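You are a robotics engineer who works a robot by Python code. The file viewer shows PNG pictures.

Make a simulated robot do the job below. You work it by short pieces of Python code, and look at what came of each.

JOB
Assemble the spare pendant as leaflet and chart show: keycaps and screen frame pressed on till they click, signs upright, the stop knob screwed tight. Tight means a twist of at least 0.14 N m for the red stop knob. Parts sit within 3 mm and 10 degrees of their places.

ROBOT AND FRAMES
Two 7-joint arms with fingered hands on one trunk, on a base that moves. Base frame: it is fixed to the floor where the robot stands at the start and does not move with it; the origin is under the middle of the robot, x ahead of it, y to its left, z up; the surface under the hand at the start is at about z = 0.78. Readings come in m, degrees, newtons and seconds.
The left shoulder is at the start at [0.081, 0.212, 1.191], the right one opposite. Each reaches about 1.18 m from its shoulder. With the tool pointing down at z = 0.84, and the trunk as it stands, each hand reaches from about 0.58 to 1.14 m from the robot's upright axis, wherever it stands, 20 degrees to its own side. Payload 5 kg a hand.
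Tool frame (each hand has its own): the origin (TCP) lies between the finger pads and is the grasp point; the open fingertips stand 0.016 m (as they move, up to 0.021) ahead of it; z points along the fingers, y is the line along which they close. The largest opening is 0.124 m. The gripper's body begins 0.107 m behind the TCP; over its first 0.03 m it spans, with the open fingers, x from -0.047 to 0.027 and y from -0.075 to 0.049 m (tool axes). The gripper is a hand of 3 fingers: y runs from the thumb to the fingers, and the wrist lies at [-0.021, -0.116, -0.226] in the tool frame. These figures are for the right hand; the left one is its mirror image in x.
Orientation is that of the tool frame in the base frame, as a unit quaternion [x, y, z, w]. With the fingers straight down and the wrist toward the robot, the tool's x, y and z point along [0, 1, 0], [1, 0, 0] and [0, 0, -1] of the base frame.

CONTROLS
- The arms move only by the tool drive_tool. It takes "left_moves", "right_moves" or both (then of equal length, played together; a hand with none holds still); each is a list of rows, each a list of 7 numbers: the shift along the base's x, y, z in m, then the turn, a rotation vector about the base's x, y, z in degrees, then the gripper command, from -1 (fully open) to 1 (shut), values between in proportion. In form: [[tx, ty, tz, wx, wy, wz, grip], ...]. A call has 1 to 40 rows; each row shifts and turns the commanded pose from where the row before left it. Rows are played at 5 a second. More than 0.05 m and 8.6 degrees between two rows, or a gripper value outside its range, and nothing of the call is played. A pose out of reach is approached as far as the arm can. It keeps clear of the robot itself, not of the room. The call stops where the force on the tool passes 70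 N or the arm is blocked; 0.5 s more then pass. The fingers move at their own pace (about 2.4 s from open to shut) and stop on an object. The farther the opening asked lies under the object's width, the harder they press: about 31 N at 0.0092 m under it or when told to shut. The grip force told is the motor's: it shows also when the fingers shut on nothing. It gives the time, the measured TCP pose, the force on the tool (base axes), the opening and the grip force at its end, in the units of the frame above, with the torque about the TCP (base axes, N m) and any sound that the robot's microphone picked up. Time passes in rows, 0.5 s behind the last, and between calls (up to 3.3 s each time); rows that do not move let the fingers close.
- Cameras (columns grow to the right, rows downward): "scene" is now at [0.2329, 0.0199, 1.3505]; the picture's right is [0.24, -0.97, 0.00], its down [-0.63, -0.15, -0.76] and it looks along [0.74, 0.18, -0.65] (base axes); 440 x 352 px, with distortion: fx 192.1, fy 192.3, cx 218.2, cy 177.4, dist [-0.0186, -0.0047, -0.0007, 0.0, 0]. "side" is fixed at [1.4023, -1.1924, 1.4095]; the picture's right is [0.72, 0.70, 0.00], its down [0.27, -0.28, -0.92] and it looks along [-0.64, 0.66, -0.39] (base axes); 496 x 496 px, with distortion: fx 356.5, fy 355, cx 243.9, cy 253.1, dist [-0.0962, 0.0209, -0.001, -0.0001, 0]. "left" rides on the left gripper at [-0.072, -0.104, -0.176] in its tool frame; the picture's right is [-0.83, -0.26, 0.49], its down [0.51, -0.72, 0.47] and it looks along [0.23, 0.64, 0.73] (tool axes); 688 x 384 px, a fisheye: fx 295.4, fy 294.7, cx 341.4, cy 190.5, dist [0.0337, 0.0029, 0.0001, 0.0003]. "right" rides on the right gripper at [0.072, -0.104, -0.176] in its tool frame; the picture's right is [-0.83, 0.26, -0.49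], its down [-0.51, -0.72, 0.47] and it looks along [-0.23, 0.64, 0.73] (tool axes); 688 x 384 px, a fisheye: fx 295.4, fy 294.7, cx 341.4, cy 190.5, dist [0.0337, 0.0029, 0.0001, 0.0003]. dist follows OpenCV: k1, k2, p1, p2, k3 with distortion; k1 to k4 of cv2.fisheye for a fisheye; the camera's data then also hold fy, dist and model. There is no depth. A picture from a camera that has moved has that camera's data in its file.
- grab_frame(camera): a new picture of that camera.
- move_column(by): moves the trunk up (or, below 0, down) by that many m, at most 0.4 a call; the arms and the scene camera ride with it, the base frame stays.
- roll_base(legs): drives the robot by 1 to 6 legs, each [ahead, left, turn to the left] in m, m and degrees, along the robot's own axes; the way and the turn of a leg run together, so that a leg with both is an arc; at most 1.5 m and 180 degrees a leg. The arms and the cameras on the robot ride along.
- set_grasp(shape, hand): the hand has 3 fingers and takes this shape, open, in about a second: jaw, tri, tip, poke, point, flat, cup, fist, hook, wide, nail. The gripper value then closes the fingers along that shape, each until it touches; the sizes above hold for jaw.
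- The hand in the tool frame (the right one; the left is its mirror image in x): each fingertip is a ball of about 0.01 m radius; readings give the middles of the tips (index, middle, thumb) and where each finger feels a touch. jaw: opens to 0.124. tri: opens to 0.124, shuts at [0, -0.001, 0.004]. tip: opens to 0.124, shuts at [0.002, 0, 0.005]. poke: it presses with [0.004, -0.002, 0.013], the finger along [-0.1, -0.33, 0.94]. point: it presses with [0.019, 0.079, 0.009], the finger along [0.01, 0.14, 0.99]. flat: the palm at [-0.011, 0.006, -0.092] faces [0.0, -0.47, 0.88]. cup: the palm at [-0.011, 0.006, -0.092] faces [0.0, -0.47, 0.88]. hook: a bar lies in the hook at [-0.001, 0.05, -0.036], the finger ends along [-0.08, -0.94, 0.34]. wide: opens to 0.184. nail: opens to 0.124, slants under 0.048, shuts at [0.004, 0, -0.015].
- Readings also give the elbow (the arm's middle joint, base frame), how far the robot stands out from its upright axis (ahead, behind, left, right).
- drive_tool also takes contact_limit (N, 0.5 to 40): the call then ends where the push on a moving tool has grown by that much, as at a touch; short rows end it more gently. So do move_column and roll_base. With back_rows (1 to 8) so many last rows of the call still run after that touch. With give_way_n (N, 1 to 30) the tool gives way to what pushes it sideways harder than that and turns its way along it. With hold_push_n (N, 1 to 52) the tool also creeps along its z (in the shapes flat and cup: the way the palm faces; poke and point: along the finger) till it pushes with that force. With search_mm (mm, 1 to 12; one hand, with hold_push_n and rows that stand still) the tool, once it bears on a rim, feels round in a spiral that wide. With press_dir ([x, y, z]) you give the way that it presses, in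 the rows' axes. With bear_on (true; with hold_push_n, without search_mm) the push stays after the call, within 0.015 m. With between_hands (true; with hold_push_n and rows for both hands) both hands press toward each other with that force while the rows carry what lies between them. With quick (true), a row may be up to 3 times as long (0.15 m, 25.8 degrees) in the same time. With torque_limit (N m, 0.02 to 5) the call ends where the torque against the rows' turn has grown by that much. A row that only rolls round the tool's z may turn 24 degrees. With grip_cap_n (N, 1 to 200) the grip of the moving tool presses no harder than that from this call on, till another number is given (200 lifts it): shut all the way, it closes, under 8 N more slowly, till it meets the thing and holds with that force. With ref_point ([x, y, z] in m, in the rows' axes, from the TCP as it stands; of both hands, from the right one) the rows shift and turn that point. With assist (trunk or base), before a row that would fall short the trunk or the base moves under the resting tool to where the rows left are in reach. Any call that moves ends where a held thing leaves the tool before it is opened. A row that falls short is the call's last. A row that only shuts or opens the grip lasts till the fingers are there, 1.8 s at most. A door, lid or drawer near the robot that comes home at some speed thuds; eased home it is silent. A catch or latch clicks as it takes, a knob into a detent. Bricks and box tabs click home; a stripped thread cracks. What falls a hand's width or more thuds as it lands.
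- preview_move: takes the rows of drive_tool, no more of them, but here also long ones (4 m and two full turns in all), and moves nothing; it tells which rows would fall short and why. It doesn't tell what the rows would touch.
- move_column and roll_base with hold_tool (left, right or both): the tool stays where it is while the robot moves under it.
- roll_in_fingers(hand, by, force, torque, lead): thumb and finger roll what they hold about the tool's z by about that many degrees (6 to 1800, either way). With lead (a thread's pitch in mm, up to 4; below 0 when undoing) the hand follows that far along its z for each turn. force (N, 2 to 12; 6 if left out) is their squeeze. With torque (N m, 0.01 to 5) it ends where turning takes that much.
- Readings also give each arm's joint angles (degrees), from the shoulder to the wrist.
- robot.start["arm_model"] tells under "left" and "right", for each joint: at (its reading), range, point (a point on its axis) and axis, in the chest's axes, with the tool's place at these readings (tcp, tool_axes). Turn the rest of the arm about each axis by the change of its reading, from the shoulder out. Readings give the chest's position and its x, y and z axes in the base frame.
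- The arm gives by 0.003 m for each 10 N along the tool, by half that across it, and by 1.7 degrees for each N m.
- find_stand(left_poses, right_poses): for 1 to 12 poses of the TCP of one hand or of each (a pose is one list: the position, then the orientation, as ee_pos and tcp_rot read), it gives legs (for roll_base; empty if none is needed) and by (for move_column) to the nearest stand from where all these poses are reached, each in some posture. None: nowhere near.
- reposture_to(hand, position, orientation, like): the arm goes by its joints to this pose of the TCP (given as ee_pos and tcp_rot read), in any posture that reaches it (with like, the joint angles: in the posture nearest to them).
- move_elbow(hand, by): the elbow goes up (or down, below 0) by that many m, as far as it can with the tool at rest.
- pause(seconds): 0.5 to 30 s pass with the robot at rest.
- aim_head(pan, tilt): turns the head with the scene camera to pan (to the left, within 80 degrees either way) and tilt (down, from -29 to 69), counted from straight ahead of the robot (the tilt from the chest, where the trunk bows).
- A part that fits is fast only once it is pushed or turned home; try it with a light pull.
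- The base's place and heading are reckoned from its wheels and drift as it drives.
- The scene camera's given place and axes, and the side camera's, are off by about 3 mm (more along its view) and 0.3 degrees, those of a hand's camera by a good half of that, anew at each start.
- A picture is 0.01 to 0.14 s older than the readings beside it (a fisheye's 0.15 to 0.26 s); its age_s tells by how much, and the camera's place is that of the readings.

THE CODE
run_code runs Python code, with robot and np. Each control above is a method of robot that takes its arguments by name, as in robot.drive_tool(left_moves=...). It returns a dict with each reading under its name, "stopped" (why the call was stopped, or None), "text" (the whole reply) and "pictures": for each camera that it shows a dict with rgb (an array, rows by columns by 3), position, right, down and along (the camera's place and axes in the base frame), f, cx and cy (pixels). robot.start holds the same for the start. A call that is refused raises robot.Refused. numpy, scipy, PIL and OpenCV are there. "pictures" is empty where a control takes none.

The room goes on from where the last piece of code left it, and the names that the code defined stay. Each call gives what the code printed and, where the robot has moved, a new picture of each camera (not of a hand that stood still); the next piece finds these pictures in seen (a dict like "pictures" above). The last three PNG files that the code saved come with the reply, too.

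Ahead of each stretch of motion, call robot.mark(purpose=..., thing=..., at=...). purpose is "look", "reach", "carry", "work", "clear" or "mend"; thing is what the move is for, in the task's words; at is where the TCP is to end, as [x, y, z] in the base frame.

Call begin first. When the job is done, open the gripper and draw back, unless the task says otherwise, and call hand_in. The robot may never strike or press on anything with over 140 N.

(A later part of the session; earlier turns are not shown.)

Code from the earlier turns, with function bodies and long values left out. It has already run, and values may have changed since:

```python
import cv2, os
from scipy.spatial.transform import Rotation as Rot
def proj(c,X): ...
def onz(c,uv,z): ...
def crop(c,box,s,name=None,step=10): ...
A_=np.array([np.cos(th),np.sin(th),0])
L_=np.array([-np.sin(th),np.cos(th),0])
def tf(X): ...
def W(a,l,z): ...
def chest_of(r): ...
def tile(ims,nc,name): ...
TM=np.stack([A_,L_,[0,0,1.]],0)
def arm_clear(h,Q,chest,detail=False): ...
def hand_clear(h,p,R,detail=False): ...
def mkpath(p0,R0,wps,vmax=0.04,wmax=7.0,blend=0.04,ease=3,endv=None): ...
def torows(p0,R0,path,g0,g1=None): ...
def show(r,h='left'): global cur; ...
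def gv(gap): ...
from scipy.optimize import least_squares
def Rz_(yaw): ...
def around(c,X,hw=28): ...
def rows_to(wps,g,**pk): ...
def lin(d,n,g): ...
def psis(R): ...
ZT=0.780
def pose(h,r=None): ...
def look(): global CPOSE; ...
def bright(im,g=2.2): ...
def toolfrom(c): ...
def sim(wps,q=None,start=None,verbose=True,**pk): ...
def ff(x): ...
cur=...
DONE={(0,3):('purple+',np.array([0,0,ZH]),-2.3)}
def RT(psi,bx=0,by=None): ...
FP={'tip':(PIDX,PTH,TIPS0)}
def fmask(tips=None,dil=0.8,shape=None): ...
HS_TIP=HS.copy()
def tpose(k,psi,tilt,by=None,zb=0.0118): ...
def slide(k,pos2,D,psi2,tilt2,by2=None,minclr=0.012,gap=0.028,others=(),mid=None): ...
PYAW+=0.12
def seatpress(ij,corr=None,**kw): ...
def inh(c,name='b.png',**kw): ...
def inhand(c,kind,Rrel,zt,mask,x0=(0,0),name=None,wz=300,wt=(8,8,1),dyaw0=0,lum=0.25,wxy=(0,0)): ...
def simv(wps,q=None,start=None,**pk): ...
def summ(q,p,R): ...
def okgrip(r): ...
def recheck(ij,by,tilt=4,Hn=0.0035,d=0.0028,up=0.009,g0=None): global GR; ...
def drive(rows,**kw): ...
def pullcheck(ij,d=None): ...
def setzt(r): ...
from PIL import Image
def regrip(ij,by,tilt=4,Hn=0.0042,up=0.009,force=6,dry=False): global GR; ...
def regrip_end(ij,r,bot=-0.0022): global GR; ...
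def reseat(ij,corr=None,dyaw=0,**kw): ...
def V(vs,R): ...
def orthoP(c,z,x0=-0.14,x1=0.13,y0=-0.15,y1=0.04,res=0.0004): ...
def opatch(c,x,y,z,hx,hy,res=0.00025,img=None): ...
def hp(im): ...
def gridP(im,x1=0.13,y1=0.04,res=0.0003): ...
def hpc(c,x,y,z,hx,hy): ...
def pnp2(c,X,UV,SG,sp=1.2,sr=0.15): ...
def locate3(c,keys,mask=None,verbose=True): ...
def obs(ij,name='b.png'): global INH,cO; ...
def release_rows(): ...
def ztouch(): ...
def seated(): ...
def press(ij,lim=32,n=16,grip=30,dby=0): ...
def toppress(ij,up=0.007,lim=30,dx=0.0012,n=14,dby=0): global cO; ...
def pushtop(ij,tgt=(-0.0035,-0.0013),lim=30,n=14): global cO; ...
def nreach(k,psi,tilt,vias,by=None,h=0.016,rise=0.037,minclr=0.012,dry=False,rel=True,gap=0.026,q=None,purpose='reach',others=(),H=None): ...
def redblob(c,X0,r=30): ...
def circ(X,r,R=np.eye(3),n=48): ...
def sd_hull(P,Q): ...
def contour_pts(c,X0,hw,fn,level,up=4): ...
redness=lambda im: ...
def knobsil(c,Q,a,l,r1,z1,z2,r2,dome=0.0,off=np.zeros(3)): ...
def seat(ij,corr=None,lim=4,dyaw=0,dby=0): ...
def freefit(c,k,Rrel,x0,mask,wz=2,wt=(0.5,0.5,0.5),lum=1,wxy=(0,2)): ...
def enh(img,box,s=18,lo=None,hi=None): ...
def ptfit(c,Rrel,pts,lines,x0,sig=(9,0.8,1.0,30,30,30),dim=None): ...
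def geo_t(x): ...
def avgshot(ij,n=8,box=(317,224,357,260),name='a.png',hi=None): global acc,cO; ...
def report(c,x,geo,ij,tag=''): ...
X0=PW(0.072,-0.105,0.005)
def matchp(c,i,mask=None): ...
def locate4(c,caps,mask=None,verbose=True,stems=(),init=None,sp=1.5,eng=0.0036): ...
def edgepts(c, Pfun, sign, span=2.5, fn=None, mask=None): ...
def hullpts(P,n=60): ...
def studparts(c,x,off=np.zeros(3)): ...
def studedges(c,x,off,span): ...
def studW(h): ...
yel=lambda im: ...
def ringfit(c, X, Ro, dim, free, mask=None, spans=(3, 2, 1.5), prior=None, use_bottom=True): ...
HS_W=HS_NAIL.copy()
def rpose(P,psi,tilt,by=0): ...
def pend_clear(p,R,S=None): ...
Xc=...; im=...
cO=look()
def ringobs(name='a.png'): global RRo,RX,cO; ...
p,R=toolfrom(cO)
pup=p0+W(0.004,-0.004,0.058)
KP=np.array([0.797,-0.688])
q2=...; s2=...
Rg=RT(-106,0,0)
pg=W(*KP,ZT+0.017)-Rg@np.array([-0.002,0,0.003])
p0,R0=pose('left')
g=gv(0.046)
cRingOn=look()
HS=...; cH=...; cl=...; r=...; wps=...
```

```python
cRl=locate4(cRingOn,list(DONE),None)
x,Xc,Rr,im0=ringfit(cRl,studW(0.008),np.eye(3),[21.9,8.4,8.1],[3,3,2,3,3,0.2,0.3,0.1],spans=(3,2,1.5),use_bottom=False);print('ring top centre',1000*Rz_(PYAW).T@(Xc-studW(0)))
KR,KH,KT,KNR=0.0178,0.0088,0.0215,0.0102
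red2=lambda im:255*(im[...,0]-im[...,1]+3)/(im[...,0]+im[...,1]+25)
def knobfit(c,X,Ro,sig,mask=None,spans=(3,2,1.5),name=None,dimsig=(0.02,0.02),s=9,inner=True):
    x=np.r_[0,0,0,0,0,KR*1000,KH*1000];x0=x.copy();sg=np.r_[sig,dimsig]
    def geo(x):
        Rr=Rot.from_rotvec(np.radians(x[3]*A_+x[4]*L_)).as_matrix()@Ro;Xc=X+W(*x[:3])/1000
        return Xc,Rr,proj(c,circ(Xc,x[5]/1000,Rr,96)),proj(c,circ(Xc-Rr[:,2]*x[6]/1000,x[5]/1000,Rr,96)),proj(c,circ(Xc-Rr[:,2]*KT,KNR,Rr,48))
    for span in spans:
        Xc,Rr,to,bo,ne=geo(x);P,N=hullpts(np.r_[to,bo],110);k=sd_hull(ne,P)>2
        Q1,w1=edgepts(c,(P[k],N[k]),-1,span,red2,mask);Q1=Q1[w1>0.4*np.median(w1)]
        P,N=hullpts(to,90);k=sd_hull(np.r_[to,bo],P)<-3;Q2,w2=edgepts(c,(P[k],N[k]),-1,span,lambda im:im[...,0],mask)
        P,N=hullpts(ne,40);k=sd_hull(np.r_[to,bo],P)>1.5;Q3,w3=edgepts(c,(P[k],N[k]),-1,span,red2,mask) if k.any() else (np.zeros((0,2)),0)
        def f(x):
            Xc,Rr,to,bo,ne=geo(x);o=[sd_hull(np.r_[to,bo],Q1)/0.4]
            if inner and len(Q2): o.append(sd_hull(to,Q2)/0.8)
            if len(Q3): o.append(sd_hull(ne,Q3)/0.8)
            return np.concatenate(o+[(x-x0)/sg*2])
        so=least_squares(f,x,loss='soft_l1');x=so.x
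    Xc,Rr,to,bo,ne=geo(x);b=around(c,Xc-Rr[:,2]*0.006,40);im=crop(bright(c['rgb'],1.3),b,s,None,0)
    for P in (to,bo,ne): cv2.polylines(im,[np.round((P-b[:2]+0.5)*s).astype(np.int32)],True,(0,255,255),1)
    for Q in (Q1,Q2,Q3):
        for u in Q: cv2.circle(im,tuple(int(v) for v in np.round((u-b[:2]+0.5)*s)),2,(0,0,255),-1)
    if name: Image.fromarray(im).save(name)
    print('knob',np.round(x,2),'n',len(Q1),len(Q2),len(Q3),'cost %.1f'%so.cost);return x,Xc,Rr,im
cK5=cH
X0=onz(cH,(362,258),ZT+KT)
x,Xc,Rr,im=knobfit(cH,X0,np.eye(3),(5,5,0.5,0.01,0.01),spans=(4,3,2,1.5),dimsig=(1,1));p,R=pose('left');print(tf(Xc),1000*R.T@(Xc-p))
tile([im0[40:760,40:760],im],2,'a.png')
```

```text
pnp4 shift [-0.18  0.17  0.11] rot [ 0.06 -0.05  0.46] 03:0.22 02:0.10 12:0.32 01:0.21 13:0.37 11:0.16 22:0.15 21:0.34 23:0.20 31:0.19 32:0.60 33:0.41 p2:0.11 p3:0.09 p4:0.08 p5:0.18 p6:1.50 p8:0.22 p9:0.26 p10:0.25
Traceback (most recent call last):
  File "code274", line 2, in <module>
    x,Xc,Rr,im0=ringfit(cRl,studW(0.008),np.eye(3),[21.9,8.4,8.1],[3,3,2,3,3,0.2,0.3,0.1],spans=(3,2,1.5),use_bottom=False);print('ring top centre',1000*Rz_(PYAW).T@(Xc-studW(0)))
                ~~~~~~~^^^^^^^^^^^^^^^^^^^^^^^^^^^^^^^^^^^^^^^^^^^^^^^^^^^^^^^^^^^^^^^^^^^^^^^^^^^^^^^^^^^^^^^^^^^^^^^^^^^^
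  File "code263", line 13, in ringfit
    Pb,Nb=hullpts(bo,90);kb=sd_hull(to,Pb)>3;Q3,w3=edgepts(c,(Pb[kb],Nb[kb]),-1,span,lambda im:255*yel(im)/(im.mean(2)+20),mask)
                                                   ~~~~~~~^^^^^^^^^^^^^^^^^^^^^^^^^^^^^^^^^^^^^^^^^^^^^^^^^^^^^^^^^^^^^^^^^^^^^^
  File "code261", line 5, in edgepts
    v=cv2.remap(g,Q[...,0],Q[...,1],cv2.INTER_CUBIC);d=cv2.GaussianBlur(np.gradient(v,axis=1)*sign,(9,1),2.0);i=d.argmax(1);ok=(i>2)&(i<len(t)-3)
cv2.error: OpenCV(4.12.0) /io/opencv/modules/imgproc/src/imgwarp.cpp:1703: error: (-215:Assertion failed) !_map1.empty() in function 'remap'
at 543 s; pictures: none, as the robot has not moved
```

```python
_edgepts0=edgepts
def edgepts(c,Pfun,*a,**k):
    if len(Pfun[0])==0: return np.zeros((0,2)),np.zeros(0)
    return _edgepts0(c,Pfun,*a,**k)
x,Xc,Rr,im0=ringfit(cRl,studW(0.008),np.eye(3),[21.9,8.4,8.1],[3,3,2,3,3,0.2,0.3,0.1],spans=(3,2,1.5),use_bottom=False);print('ring top centre',1000*Rz_(PYAW).T@(Xc-studW(0)))
KR,KH,KT,KNR=0.0178,0.0088,0.0215,0.0102
red2=lambda im:255*(im[...,0]-im[...,1]+3)/(im[...,0]+im[...,1]+25)
def knobfit(c,X,Ro,sig,mask=None,spans=(3,2,1.5),name=None,dimsig=(0.02,0.02),s=9,inner=True):
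    x=np.r_[0,0,0,0,0,KR*1000,KH*1000];x0=x.copy();sg=np.r_[sig,dimsig]
    def geo(x):
        Rr=Rot.from_rotvec(np.radians(x[3]*A_+x[4]*L_)).as_matrix()@Ro;Xc=X+W(*x[:3])/1000
        return Xc,Rr,proj(c,circ(Xc,x[5]/1000,Rr,96)),proj(c,circ(Xc-Rr[:,2]*x[6]/1000,x[5]/1000,Rr,96)),proj(c,circ(Xc-Rr[:,2]*KT,KNR,Rr,48))
    for span in spans:
        Xc,Rr,to,bo,ne=geo(x);P,N=hullpts(np.r_[to,bo],110);k=sd_hull(ne,P)>2
        Q1,w1=edgepts(c,(P[k],N[k]),-1,span,red2,mask);Q1=Q1[w1>0.4*np.median(w1)]
        P,N=hullpts(to,90);k=sd_hull(np.r_[to,bo],P)<-3;Q2,w2=edgepts(c,(P[k],N[k]),-1,span,lambda im:im[...,0],mask)
        P,N=hullpts(ne,40);k=sd_hull(np.r_[to,bo],P)>1.5;Q3,w3=edgepts(c,(P[k],N[k]),-1,span,red2,mask)
        def f(x):
            Xc,Rr,to,bo,ne=geo(x);o=[sd_hull(np.r_[to,bo],Q1)/0.4]
            if inner and len(Q2): o.append(sd_hull(to,Q2)/0.8)
            if len(Q3): o.append(sd_hull(ne,Q3)/0.8)
            return np.concatenate(o+[(x-x0)/sg*2])
        so=least_squares(f,x,loss='soft_l1');x=so.x
    Xc,Rr,to,bo,ne=geo(x);b=around(c,Xc-Rr[:,2]*0.006,40);im=crop(bright(c['rgb'],1.3),b,s,None,0)
    for P in (to,bo,ne): cv2.polylines(im,[np.round((P-b[:2]+0.5)*s).astype(np.int32)],True,(0,255,255),1)
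    for Q in (Q1,Q2,Q3):
        for u in Q: cv2.circle(im,tuple(int(v) for v in np.round((u-b[:2]+0.5)*s)),2,(0,0,255),-1)
    if name: Image.fromarray(im).save(name)
    print('knob',np.round(x,2),'n',len(Q1),len(Q2),len(Q3),'cost %.1f'%so.cost);return x,Xc,Rr,im
cK5=cH
X0=onz(cH,(362,258),ZT+KT)
x,Xc,Rr,im=knobfit(cH,X0,np.eye(3),(5,5,0.05,0.01,0.01),spans=(4,3,2,1.5),dimsig=(1,1));p,R=pose('left');print(tf(Xc),1000*R.T@(Xc-p))
tile([im0[40:760,40:760],im],2,'a.png')
```

```text
ring [ 0.13 -0.64  0.3  -0.61 -0.13 22.12  8.23  8.1 ] n 90 40 0 cost 23.0
ring top centre [ 0.1216 -0.6451  8.303 ]
knob [ 1.59 -0.77  0.    0.    0.   17.46  9.13] n 93 26 0 cost 36.0
[ 0.7981 -0.6884  0.8015] [-3.4916 -1.8562 26.7931]
at 543 s; pictures: a.png
```

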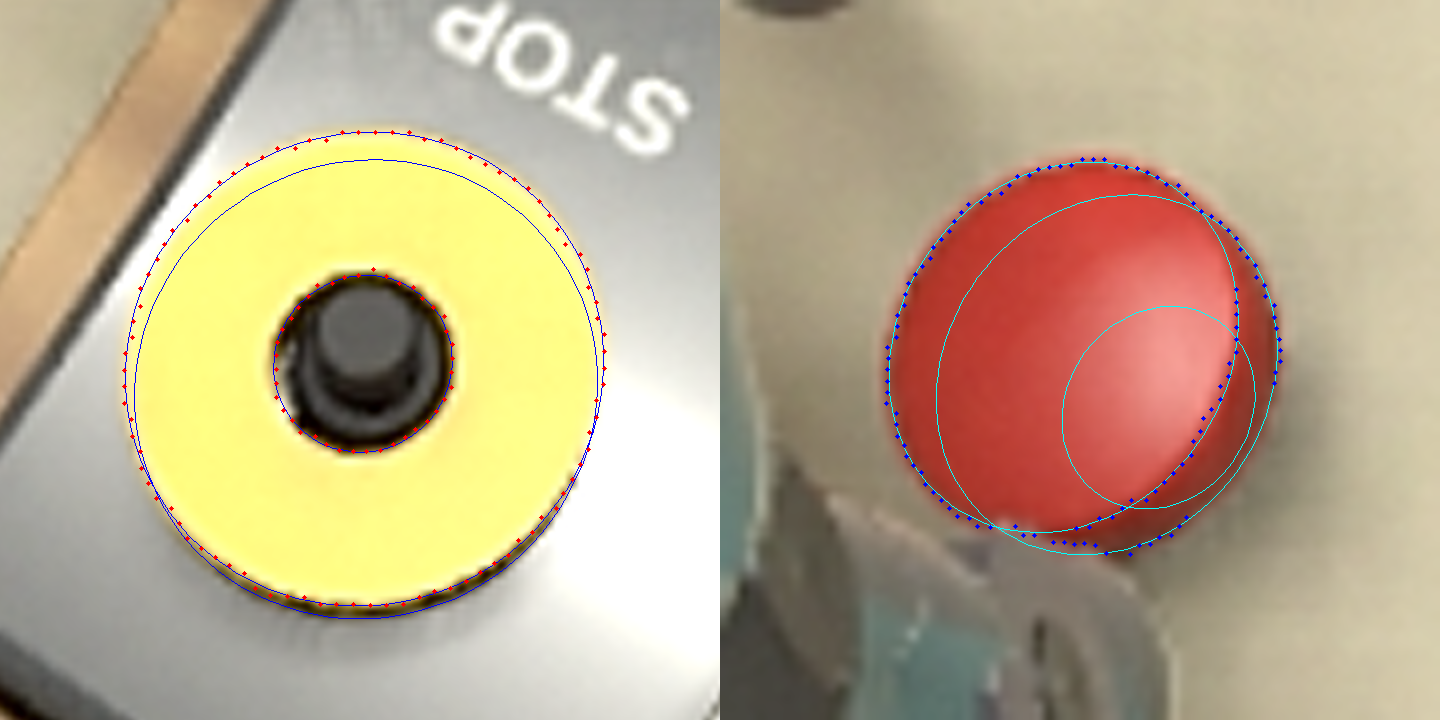

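```python
KR,KH=0.0175,0.009
Rg=RT(-106,0,0);pg=Xc-Rg@np.array([-0.0005,-0.0005,-0.0004]);print(tf(pg));q,s_,cl=sim([(pg,Rg)])
rows=rows_to([(pg+[0,0,0.014],Rg),(pg,Rg)],gv(0.047),vmax=0.009,ease=2,blend=0.003)+[[0,0,0,0,0,0,1]]*2
r=drive(rows,grip_cap_n=7,contact_limit=7)
cG=look();cGk=cG;p,R=toolfrom(cG)
Image.fromarray(crop(bright(cG['rgb'],1.3),(290,195,400,305),8)).save('b.png')
```

```text
[ 0.7984 -0.6891  0.8011]
rows 3 arm 0.020(leaf,row 2) hand 0.054(wall,row 0) jointmargin 47(j2) maxdq 1 min|q6| 64 sw_end 58 qend [ 61.  24. -59.  75.  79. -64. -52.]
t 546.2 stop: None | tcp [ 0.7971 -0.688   0.8001] psi -106.0 tilt y 0.2 x -0.0 F [0.6855 0.1735 0.6   ] T [-0.04, 0.01, 0.01] gap 0.0321 grip 6.4
   q [ 60.9  24.4 -58.6  75.3  78.9 -63.8 -52.5] sw 58 armclr 0.020 handclr 0.056 tips [[-0.0028, 0.0251, 0.0052], [0.0119, -0.0041, -0.0654], [-0.0003, -0.0258, 0.0028]]
   >> left_mean force : [-0.02, -0.12, 0.1]
   >> left_touch : [[-0.0032, 0.0189, 0.0053], None, [-0.0009, -0.0177, 0.0037]]
   >> right_mean force : [0.13, 0.06, -0.04]
   >> left joints allow a turn about the tool's z of : [130.0, -190.0]
at 546 s; pictures: scene, left, side, b.png
```

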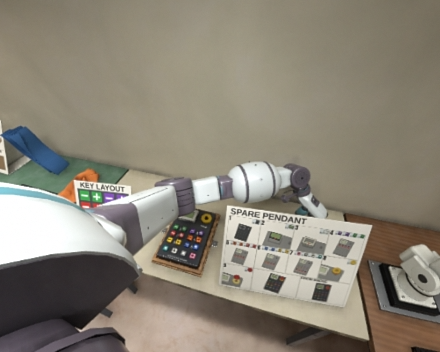

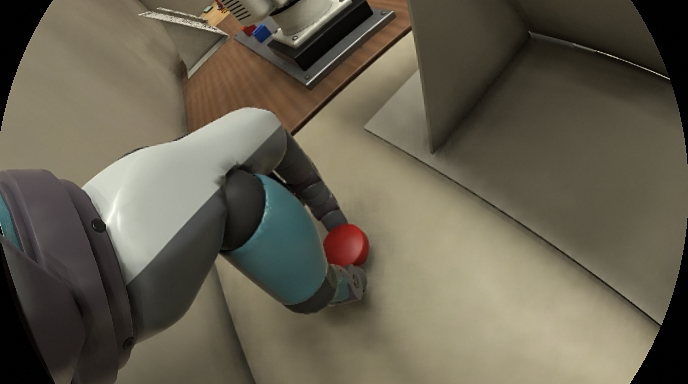

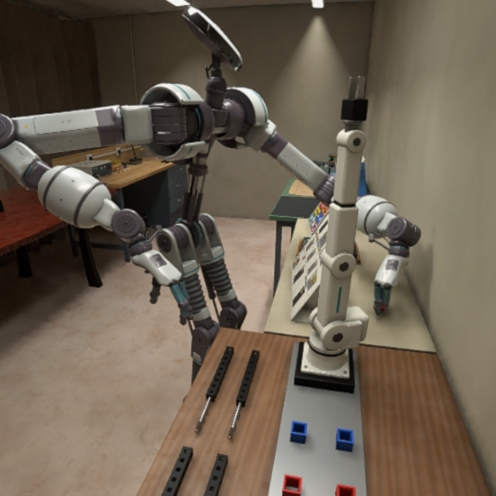

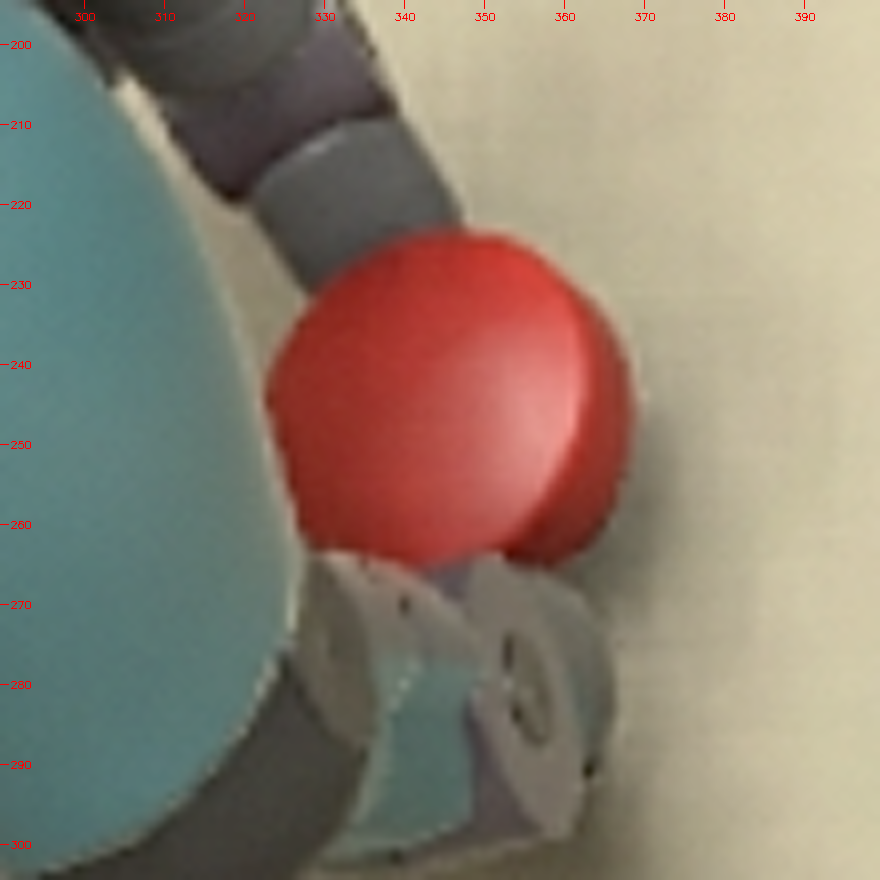

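```python
KM=np.zeros((384,688),np.uint8);cv2.fillPoly(KM,[np.array([(0,150),(240,100),(300,185),(318,212),(324.5,240),(329.5,261.5),(336,262),(344,264),(351,262),(359,264),(369,275),(370,300),(335,308),(300,320),(200,384),(0,384)]).round().astype(np.int32)],1);KM=KM>0
p,R=toolfrom(cG)
x,Xc,Rr,im=knobfit(cG,p+R@np.array([-0.0015,0.0005,-0.001]),np.eye(3),(5,5,1.0,0.01,0.01),KM,spans=(4,3,2,1.5));print(tf(Xc),1000*R.T@(Xc-p))
x2,Xc2,Rr2,im2=knobfit(cG,Xc,np.eye(3),(5,5,1.0,20,20),KM);print(1000*R.T@(Xc2-p))
tile([im,im2],2,'a.png');KX=R.T@(Xc-p);KRo=R.T@np.eye(3)
p,R=pose('left');p1=p+[0,0,0.004]
for psi in (-60,-75,-90):
    Rp=RT(psi,0.2,0);php=studW(0.0195+0.005+KT)-Rp@KX
    wps=[(p+[0,0,0.045],R),(W(0.787,-0.55,0.858),RT(-101,0.2,0)),(W(0.775,-0.39,0.878),RT(-97,0.2,0)),(php+[0,0,0.018],Rp),(php,Rp)]
    q,s_,cl=sim(wps,start=(p1,R),vmax=0.033);print(tf(php),arm_clear('left',q,chest_of(cur),True),hand_clear('left',php,Rp,True))
for psi in range(-20,-241,-20):
    Rq=RT(psi,0,0);pq=studW(0.008+KT)-Rq@KX;mid=RT((psi-90)/2,0,0)
    q3,s3,_=sim([(pq,mid),(pq,Rq)],q,s_,verbose=False);a=arm_clear('left',q3,chest_of(cur),True);hh=hand_clear('left',pq,Rq,True);print(psi,np.round(q3),min(a.items(),key=lambda t:t[1]),min(hh.items(),key=lambda t:t[1]))
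```

```text
knob [-1.27 -0.35 -0.22  0.    0.   17.5   9.  ] n 49 19 0 cost 14.6
[ 0.7959 -0.6883  0.8001] [-2.6263  1.1864 -0.7856]
knob [-0.05 -0.12 -0.1   0.75 -0.78 17.5   9.  ] n 49 19 0 cost 14.6
[-2.6412  1.3159 -0.6857]
rows 19 arm 0.021(leaf,row 0) hand 0.055(wall,row 0) jointmargin 22(j4) maxdq 11 min|q6| 31 sw_end 102 qend [ 28.  82. -46. 121.  65. -31.   0.]
[ 0.7065 -0.271   0.8638] {'leaf': 0.162, 'leafb': 0.252, 'chart': 0.103, 'chartb': 0.135, 'wall': 0.205, 'toy': 0.761, 'table': 0.263, 'pend': 0.213} {'leaf': 0.114, 'leafb': 0.141, 'chart': 0.157, 'chartb': 0.206, 'wall': 0.181, 'toy': 0.646}
rows 18 arm 0.021(leaf,row 0) hand 0.055(wall,row 0) jointmargin 26(j4) maxdq 6 min|q6| 35 sw_end 100 qend [ 31.  81. -46. 117.  87. -35. -31.]
[ 0.707  -0.2715  0.8638] {'leaf': 0.171, 'leafb': 0.26, 'chart': 0.091, 'chartb': 0.125, 'wall': 0.178, 'toy': 0.764, 'table': 0.256, 'pend': 0.206} {'leaf': 0.108, 'leafb': 0.13, 'chart': 0.158, 'chartb': 0.207, 'wall': 0.187, 'toy': 0.641}
rows 18 arm 0.021(leaf,row 0) hand 0.055(wall,row 0) jointmargin 30(j4) maxdq 5 min|q6| 45 sw_end 96 qend [ 33.  78. -45. 113.  99. -45. -53.]
[ 0.7074 -0.2721  0.8638] {'leaf': 0.179, 'leafb': 0.265, 'chart': 0.08, 'chartb': 0.117, 'wall': 0.15, 'toy': 0.762, 'table': 0.251, 'pend': 0.201} {'leaf': 0.101, 'leafb': 0.124, 'chart': 0.153, 'chartb': 0.199, 'wall': 0.168, 'toy': 0.64}
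-20 [ 16.  77. -37. 128.  22. -52.  65.] ('chart', 0.114) ('leaf', 0.055)
-40 [ 20.  80. -41. 125.  36. -37.  40.] ('chart', 0.103) ('leaf', 0.097)
-60 [ 27.  81. -46. 120.  65. -30.  -0.] ('chart', 0.09) ('leaf', 0.121)
-80 [ 31.  79. -46. 114.  92. -38. -40.] ('chart', 0.074) ('leaf', 0.113)
-100 [ 34.  74. -45. 109. 102. -52. -65.] ('chart', 0.061) ('leaf', 0.105)
-120 [ 39.  69. -46. 104. 104. -68. -82.] ('chart', 0.052) ('leaf', 0.102)
-140 [ 44.  64. -48. 101. 103. -82. -96.] ('chart', 0.055) ('leaf', 0.101)
-160 [  49.   60.  -51.   99.   99.  -95. -109.] ('wall', 0.055) ('leaf', 0.098)
-180 [  53.   57.  -55.   99.   94. -104. -123.] ('wall', 0.054) ('leaf', 0.099)
-200 [  56.   55.  -60.  101.   87. -112. -137.] ('wall', 0.067) ('wall', 0.084)
-220 [  58.   54.  -64.  104.   79. -116. -152.] ('leaf', 0.081) ('leaf', 0.081)
-240 [  60.   55.  -70.  108.   70. -118. -167.] ('leaf', 0.042) ('leaf', 0.052)
at 546 s; pictures: a.png
```

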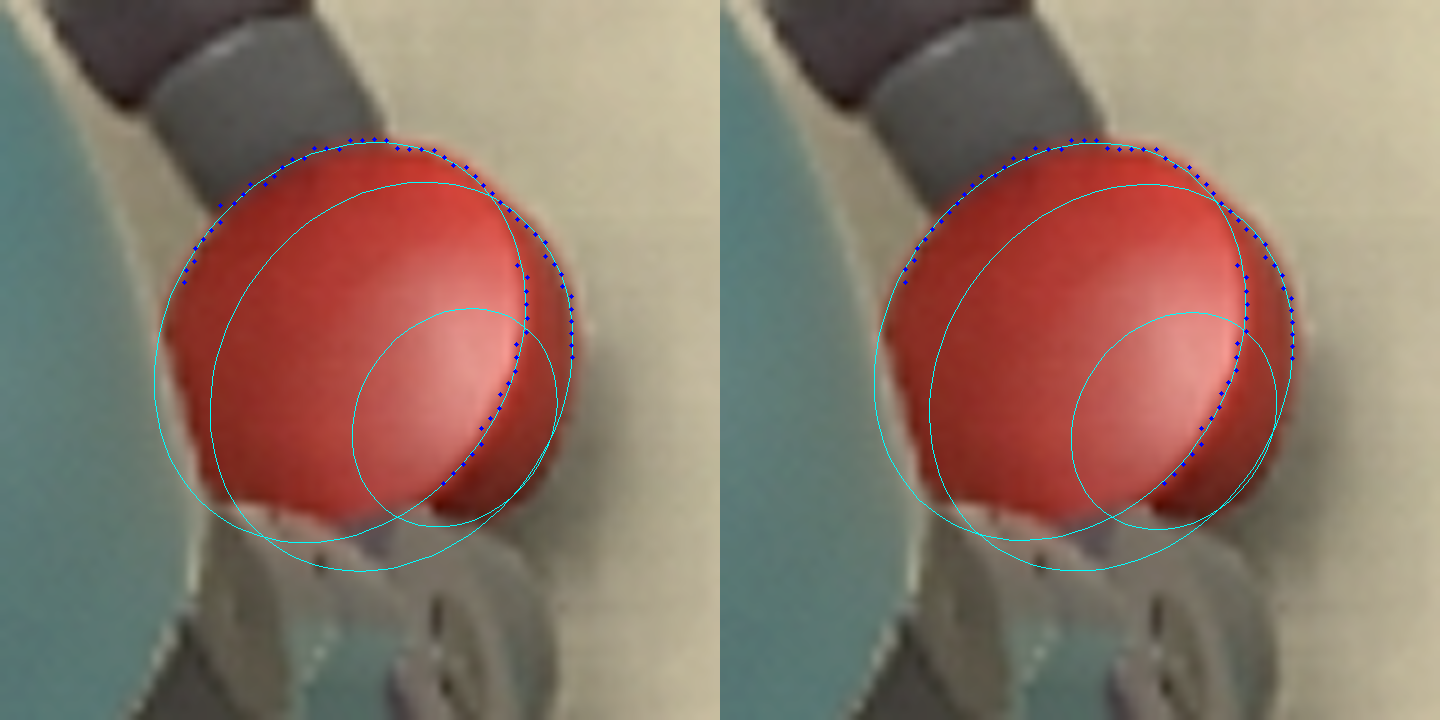

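```python
KX=np.array([-0.0024,0.0009,-0.0011]);Rp=RT(-75,0.2,0);php=studW(0.0195+0.005+KT)-Rp@KX
wps=[(p+[0,0,0.045],R),(W(0.787,-0.55,0.858),RT(-101,0.2,0)),(W(0.775,-0.39,0.878),RT(-97,0.2,0)),(php+[0,0,0.018],Rp),(php,Rp)]
robot.mark(purpose='carry',thing='red stop knob',at=(php-[0,0,0.007]).tolist())
r=drive([[0,0,0.004,0,0,0,1]]+torows(p1,R,mkpath(p1,R,wps,vmax=0.033),1)+lin([0,0,0],1,1))
def knobobs(name='b.png',tilt=20,zs=0.6,mask=None):
    global cO,KOB
    m=KM if mask is None else mask;cO=locate4(look(),list(DONE),fmask(dil=2)|m);p,R=toolfrom(cO)
    x,Xc,Rr,im=knobfit(cO,p+R@KX,R@KRo,(3,3,zs,tilt,tilt),m,name=name)
    top=1000*Rz_(PYAW).T@(Xc-studW(0));bot=1000*Rz_(PYAW).T@(Xc-Rr[:,2]*KT-studW(0))
    print('tcp',tf(p),psis(R),'knob in tool',np.round(1000*R.T@(Xc-p),2),'\n top',np.round(top,2),'bottom',np.round(bot,2),'normal tilt',np.round(np.degrees(TM@Rr[:,2])[:2],1));KOB=(top,bot);return top,bot
knobobs();knobobs(tilt=0.01);Image.fromarray(bright(cO['rgb'],1.3)).resize((1376,768),Image.LANCZOS).save('a.png')
```

```text
t 550.5 stop: None | tcp [ 0.7055 -0.272   0.863 ] psi -75.3 tilt y -0.0 x 0.3 F [0.1189 0.3948 0.4   ] T [-0.02, 0.0, 0.02] gap 0.0322 grip 7.8
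   q [ 30.1  80.3 -44.9 117.   86.7 -36.2 -30.9] sw 99 armclr 0.091 handclr 0.107 tips [[-0.0028, 0.0251, 0.0052], [0.0136, -0.0035, -0.0711], [-0.0003, -0.0258, 0.0028]]
   >> left_touch : [[-0.0031, 0.0179, 0.0052], None, [-0.0006, -0.018, 0.0048]]
   >> left joints allow a turn about the tool's z of : [170.0, -160.0]
pnp4 shift [-0.18 -1.34  0.26] rot [0.03 0.01 0.32] 03:0.14 02:0.25 12:0.51 01:0.31 13:0.55 11:0.16 20:0.34 22:0.36 21:0.48 23:0.33 30:0.16 31:0.14 32:0.56 33:0.52 p0:0.14 p1:0.01 p2:0.14 p3:0.05 p8:0.26 p9:0.20 p10:0.16
knob [-0.25 -0.03 -0.08  0.11  0.8  17.5   9.  ] n 49 19 0 cost 22.2
tcp [ 0.7066 -0.2728  0.8641] [-74.9407   0.0984   0.4212] knob in tool [-2.65  0.87 -1.02] 
 top [-0.5  -1.03 46.53] bottom [-0.9  -0.81 25.04] normal tilt [ 1.1 -0.6]
pnp4 shift [-0.22 -1.37  0.25] rot [0.05 0.   0.33] 03:0.18 02:0.29 12:0.55 01:0.29 13:0.59 11:0.18 20:0.32 22:0.38 21:0.49 23:0.36 30:0.13 31:0.12 32:0.57 33:0.54 p0:0.15 p1:0.03 p2:0.12 p3:0.02 p5:0.39 p8:0.21 p9:0.15 p10:0.13
knob [-0.25 -0.1  -0.09  0.    0.   17.5   9.  ] n 48 18 0 cost 20.4
tcp [ 0.7066 -0.2728  0.8641] [-74.9308   0.1084   0.4349] knob in tool [-2.67  0.93 -1.01] 
 top [-0.51 -1.06 46.5 ] bottom [-0.6  -0.88 25.  ] normal tilt [ 0.2 -0.5]
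at 551 s; pictures: scene, left, side, b.png, a.png
```

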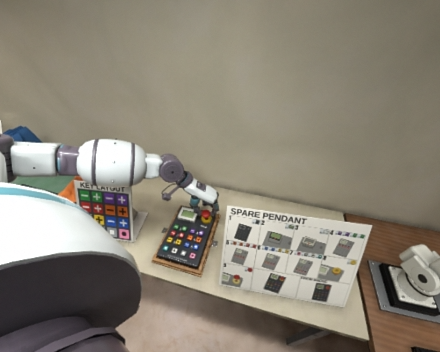

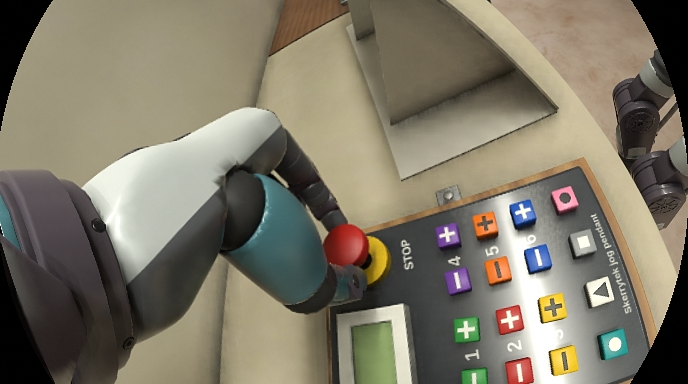

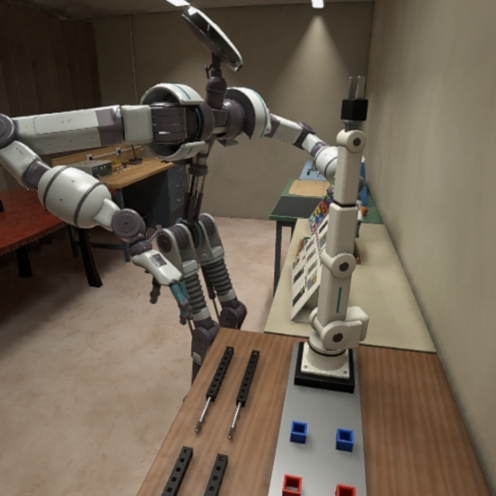

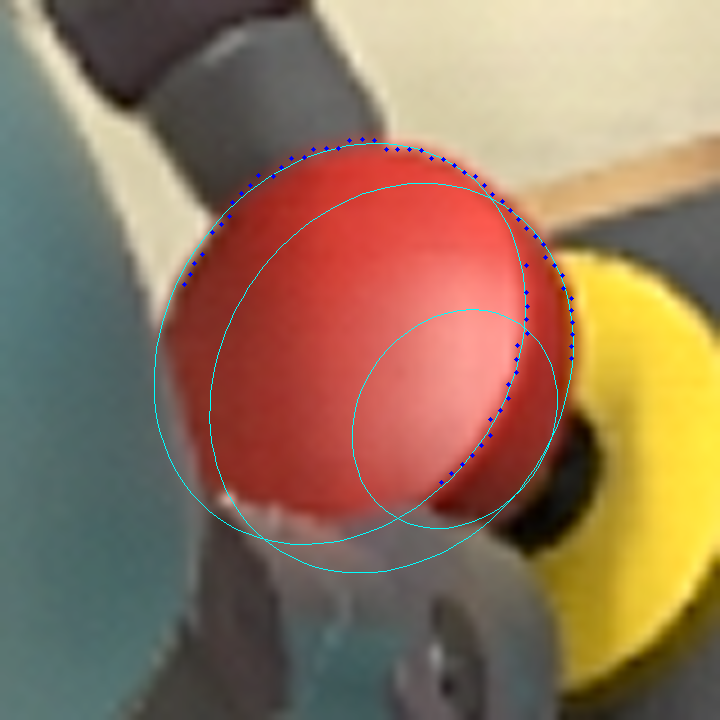

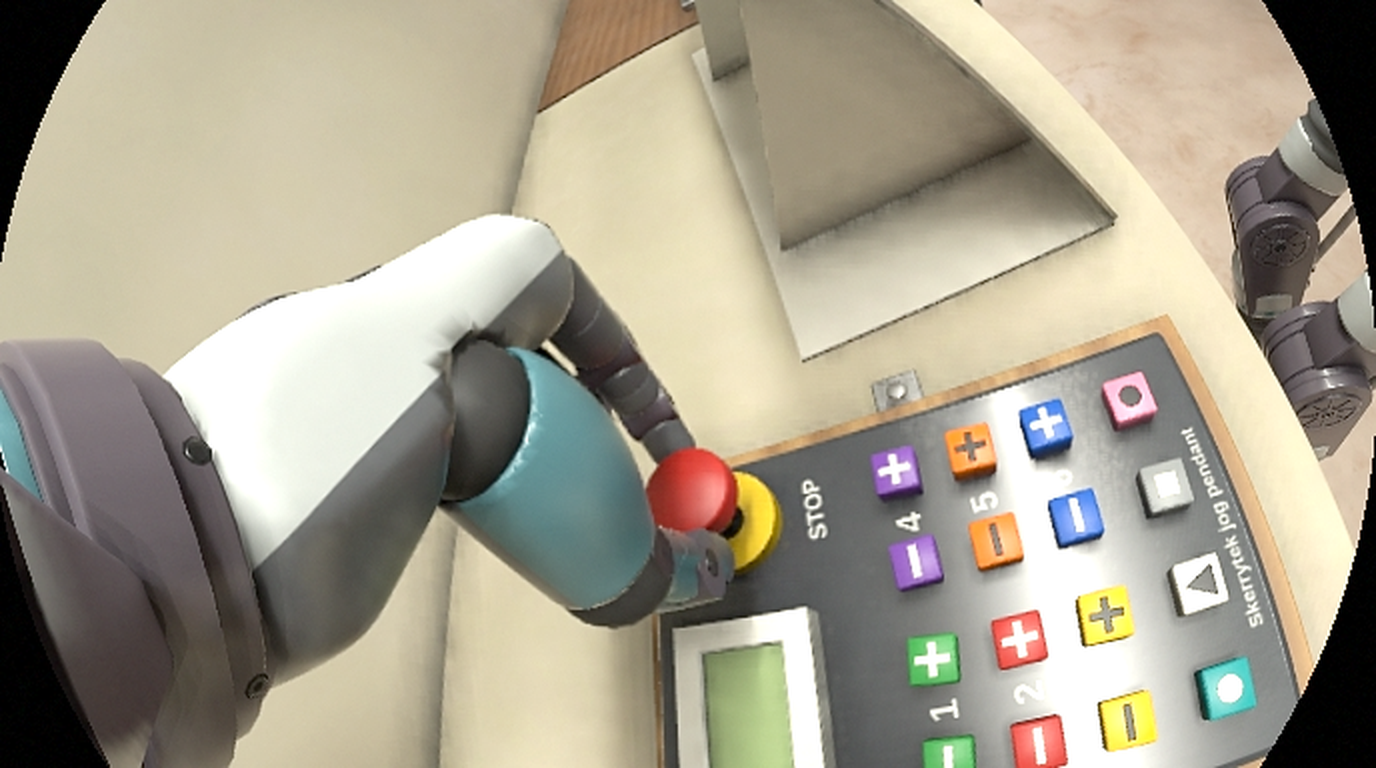

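```python
d=-Rz_(PYAW)@np.array([-0.0005,-0.0007,0.002])
r=drive(lin(d,1,1)+lin([0,0,-0.016],16,1),contact_limit=4)
knobobs()
```

```text
t 553.0 stop: stopped in row 10 (left hand): the force on the tool changed by as much as was asked; the commanded pose now lies on the row's line, as far along as the tool got | tcp [ 0.7072 -0.271   0.8564] psi -75.3 tilt y 0.0 x 0.4 F [ 0.0892 -1.2174 -0.3   ] T [0.0, -0.03, -0.02] gap 0.0324 grip 7.4
   q [ 29.8  79.8 -45.1 116.3  86.7 -35.9 -31.5] sw 99 armclr 0.085 handclr 0.112 tips [[-0.0008, 0.0254, 0.0049], [0.0136, -0.0035, -0.0711], [-0.0003, -0.0258, 0.0028]]
   >> left_touch : [[-0.0031, 0.0186, 0.0048], None, [-0.0009, -0.0173, 0.0046]]
   >> left joints allow a turn about the tool's z of : [170.0, -130.0]
   >> stopped in row 10 (left hand) : the force on the tool changed by as much as was asked; the commanded pose now lies on the row's line, as far along as the tool got
pnp4 shift [-0.42 -1.43  0.78] rot [ 0.08 -0.08  0.31] 03:0.31 02:0.35 12:0.58 01:0.27 13:0.71 11:0.16 20:0.40 22:0.51 21:0.42 23:0.52 30:0.18 31:0.13 32:0.65 33:0.63 p0:0.20 p1:0.03 p2:0.14 p3:0.05 p5:0.47 p8:0.18 p9:0.19 p10:0.26
knob [-0.27 -0.77 -0.03 -0.39 -0.58 17.5   9.  ] n 47 20 0 cost 19.5
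tcp [ 0.7074 -0.2713  0.857 ] [-74.9544   0.0566   0.4365] knob in tool [-2.86  1.58 -1.07] 
 top [ 0.29 -0.26 39.42] bottom [ 0.39 -0.23 17.92] normal tilt [-0.3 -0.1]
at 553 s; pictures: scene, left, side, b.png
```

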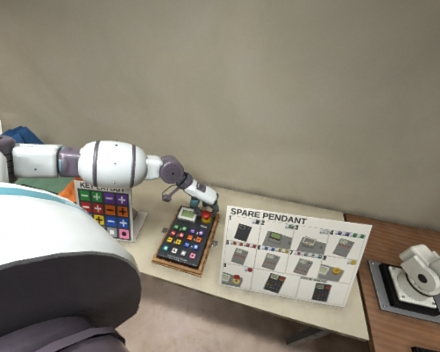

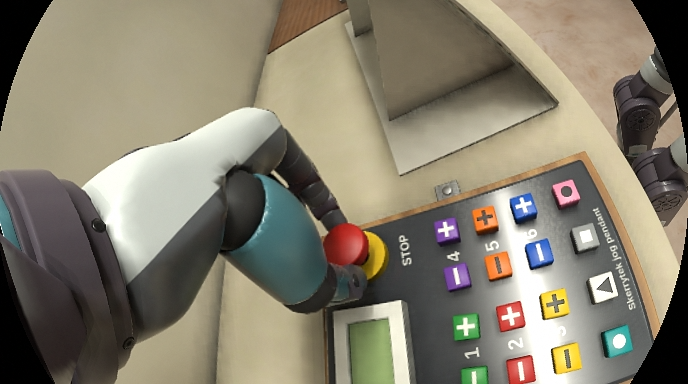

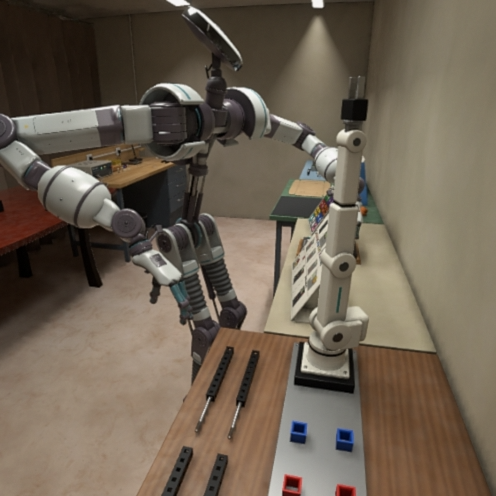

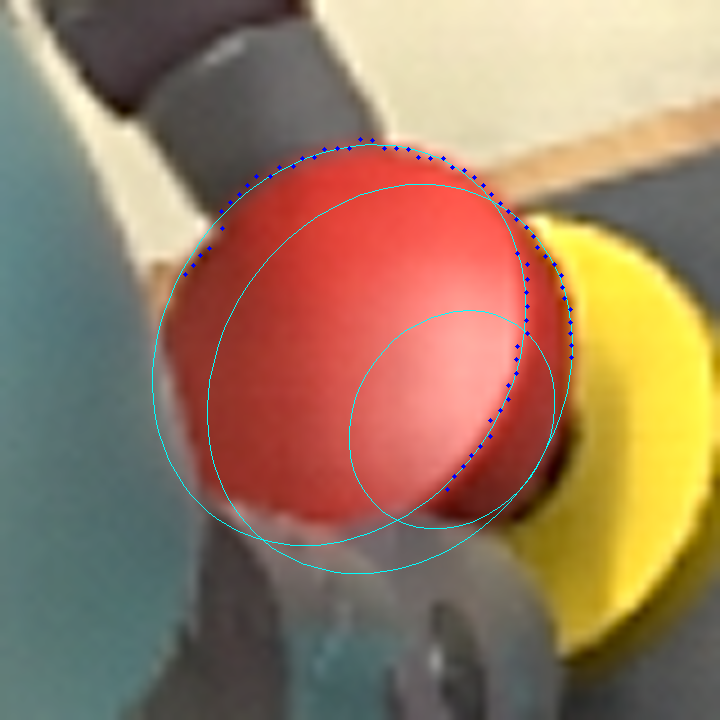

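```python
p,R=pose('left');robot.mark(purpose='work',thing='red stop knob',at=(p-[0,0,0.0096]).tolist())
ref=R@np.array([-0.0026,0.0012,0.0])
rows=[[0,0,-0.0005,0,0,0,1]]+[[0,0,0,0,0,-7.0,1]]*8+[[0,0,0,0,0,0,1]]
try: r=drive(rows,hold_push_n=3,ref_point=ref.tolist(),torque_limit=0.15)
except robot.Refused as e: print('refused',e)
else: knobobs()
```

```text
t 555.2 stop: None | tcp [ 0.7069 -0.2733  0.8507] psi -131.1 tilt y 0.0 x 0.0 F [-0.3403 -0.9614  2.5   ] T [-0.01, -0.05, 0.02] gap 0.0329 grip 7.5
   q [ 40.7  66.2 -45.  102.6 103.2 -77.1 -89.7] sw 84 armclr 0.053 handclr 0.101 tips [[-0.0008, 0.0254, 0.0049], [0.0136, -0.0035, -0.0711], [-0.0012, -0.0253, 0.0024]]
   >> left_touch : [[-0.0032, 0.0185, 0.0047], None, [-0.0019, -0.0174, 0.0035]]
   >> left joints allow a turn about the tool's z of : [120.0, -180.0]
pnp4 shift [-5.76 -0.12 -0.  ] rot [ 0.16 -0.02  2.75] 03:0.27 02:0.47 00:0.08 10:0.02 12:0.39 01:0.13 13:0.38 11:0.07 20:0.09 22:0.34 21:0.24 23:0.25 30:0.15 31:0.25 32:0.51 33:0.43 p2:0.32 p3:0.14 p4:0.16 p5:0.18 p8:0.18 p9:0.17 p10:0.27
knob [-0.97 -0.42 -0.05  0.54  3.77 17.5   9.  ] n 48 21 0 cost 30.2
tcp [ 0.7081 -0.2748  0.852 ] [-128.4554    0.1659   -0.0113] knob in tool [-2.9   1.83 -1.05] 
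 top [-0.06 -1.1  34.46] bottom [-1.47 -0.85 13.  ] normal tilt [ 3.8 -0.6]
at 555 s; pictures: scene, left, side, b.png
```

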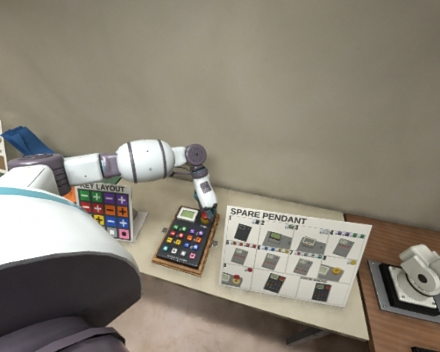

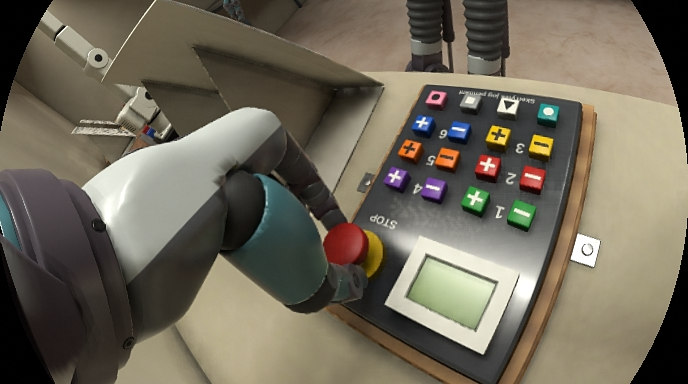

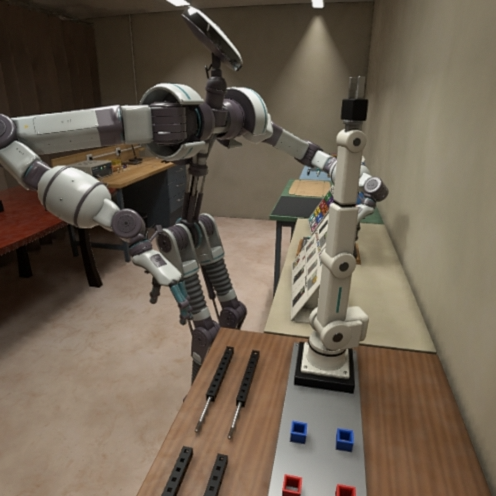

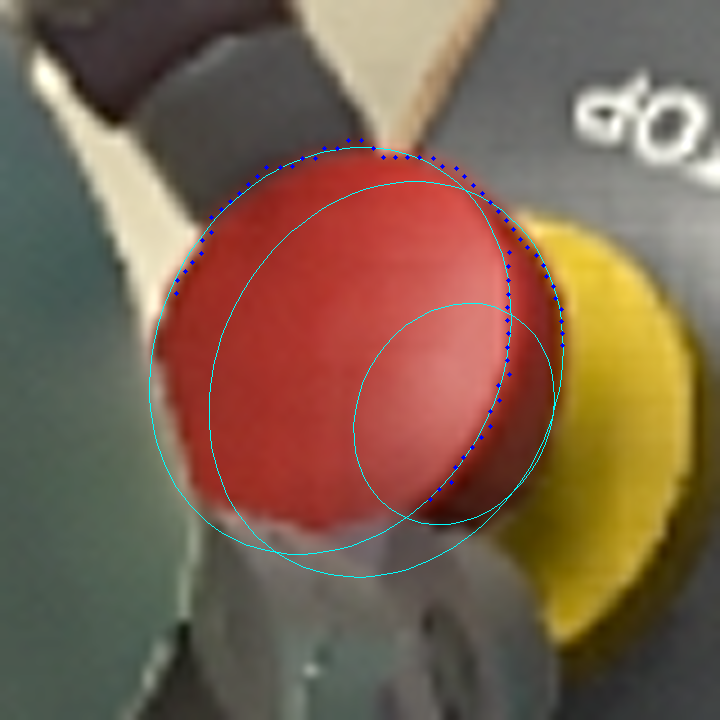

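```python
knobobs();knobobs(tilt=0.01);g=robot.grab_frame(camera='left');print(g['text'][:600],g['pictures']['left']['age_s'])
```

```text
pnp4 shift [-5.75 -0.12 -0.01] rot [ 0.16 -0.02  2.74] 03:0.27 02:0.46 00:0.08 10:0.02 12:0.39 01:0.13 13:0.38 11:0.07 20:0.09 22:0.34 21:0.24 23:0.25 30:0.14 31:0.25 32:0.51 33:0.43 p2:0.32 p3:0.15 p4:0.16 p5:0.18 p8:0.19 p9:0.18 p10:0.27
knob [-0.94 -0.4  -0.05  0.68  4.14 17.5   9.  ] n 48 21 0 cost 29.8
tcp [ 0.7081 -0.2748  0.852 ] [-128.4572    0.1664   -0.0131] knob in tool [-2.89  1.8  -1.05] 
 top [-0.04 -1.08 34.45] bottom [-1.59 -0.78 13.01] normal tilt [ 4.1 -0.8]
pnp4 shift [-5.76 -0.12 -0.  ] rot [ 0.16 -0.02  2.74] 03:0.27 02:0.47 00:0.09 10:0.02 12:0.39 01:0.13 13:0.38 11:0.08 20:0.09 22:0.35 21:0.23 23:0.26 30:0.15 31:0.25 32:0.51 33:0.43 p2:0.32 p3:0.15 p4:0.16 p5:0.19 p8:0.19 p9:0.18 p10:0.27
knob [-1.32 -0.57 -0.03  0.    0.   17.5   9.  ] n 50 20 0 cost 31.0
tcp [ 0.7081 -0.2748  0.852 ] [-128.456     0.1666   -0.0119] knob in tool [-3.08  2.16 -1.08] 
 top [-0.41 -1.24 34.49] bottom [-0.41 -1.2  12.99] normal tilt [-0.  -0.1]
taken 0.186
at 555 s; pictures: b.png
```

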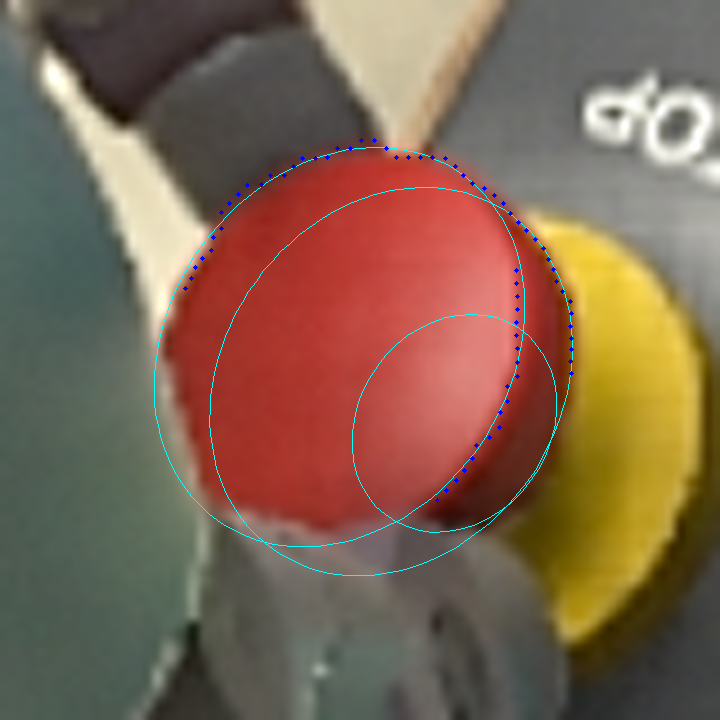

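```python
r=robot.pause(seconds=0.5);show(r)
knobobs(name='c.png');knobobs(tilt=0.01)
```

```text
t 555.8 stop: None | tcp [ 0.7068 -0.2732  0.8507] psi -131.2 tilt y 0.0 x 0.0 F [-0.1024 -0.1718  2.6   ] T [0.01, 0.02, 0.04] gap 0.0329 grip 6.7
   q [ 40.8  66.1 -45.1 102.6 103.1 -77.3 -89.4] sw 84 armclr 0.053 handclr 0.101 tips [[-0.0008, 0.0254, 0.0049], [0.0136, -0.0035, -0.0711], [-0.0012, -0.0253, 0.0024]]
   >> left_mean force : [0.38, -0.01, 2.63]
   >> left_touch : [[-0.0032, 0.0181, 0.0046], None, [-0.0024, -0.0166, 0.0035]]
   >> right_mean force : [0.25, -0.19, -0.05]
pnp4 shift [ 2.01 -0.72  1.47] rot [ 0.18 -0.06  0.01] 03:0.28 02:0.52 00:0.20 10:0.11 12:0.42 01:0.10 13:0.40 11:0.04 20:0.16 22:0.36 21:0.27 23:0.22 30:0.27 31:0.13 32:0.51 33:0.51 p2:0.24 p3:0.11 p4:0.14 p5:0.21 p8:0.18 p9:0.19 p10:0.24
knob [-1.08 -0.3  -0.05  0.33  2.51 17.5   9.  ] n 48 20 0 cost 26.9
tcp [ 0.7079 -0.275   0.8521] [-131.2282   -0.0638    0.2292] knob in tool [-3.01  1.84 -1.05] 
 top [-0.32 -1.05 34.51] bottom [-1.27 -0.76 13.03] normal tilt [ 2.5 -0.8]
pnp4 shift [ 2.01 -0.72  1.45] rot [ 0.17 -0.06  0.01] 03:0.28 02:0.51 00:0.19 10:0.10 12:0.42 01:0.11 13:0.40 11:0.03 20:0.16 22:0.36 21:0.27 23:0.20 30:0.27 31:0.12 32:0.52 33:0.51 p2:0.23 p3:0.11 p4:0.14 p5:0.21 p8:0.18 p9:0.18 p10:0.24
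knob [-1.36 -0.4  -0.06 -0.    0.   17.5   9.  ] n 51 19 0 cost 36.9
tcp [ 0.7079 -0.275   0.8521] [-131.2275   -0.0629    0.227 ] knob in tool [-3.16  2.1  -1.05] 
 top [-0.61 -1.15 34.5 ] bottom [-0.61 -0.99 13.  ] normal tilt [ 0.  -0.4]
at 556 s; pictures: scene, side, c.png, b.png
```

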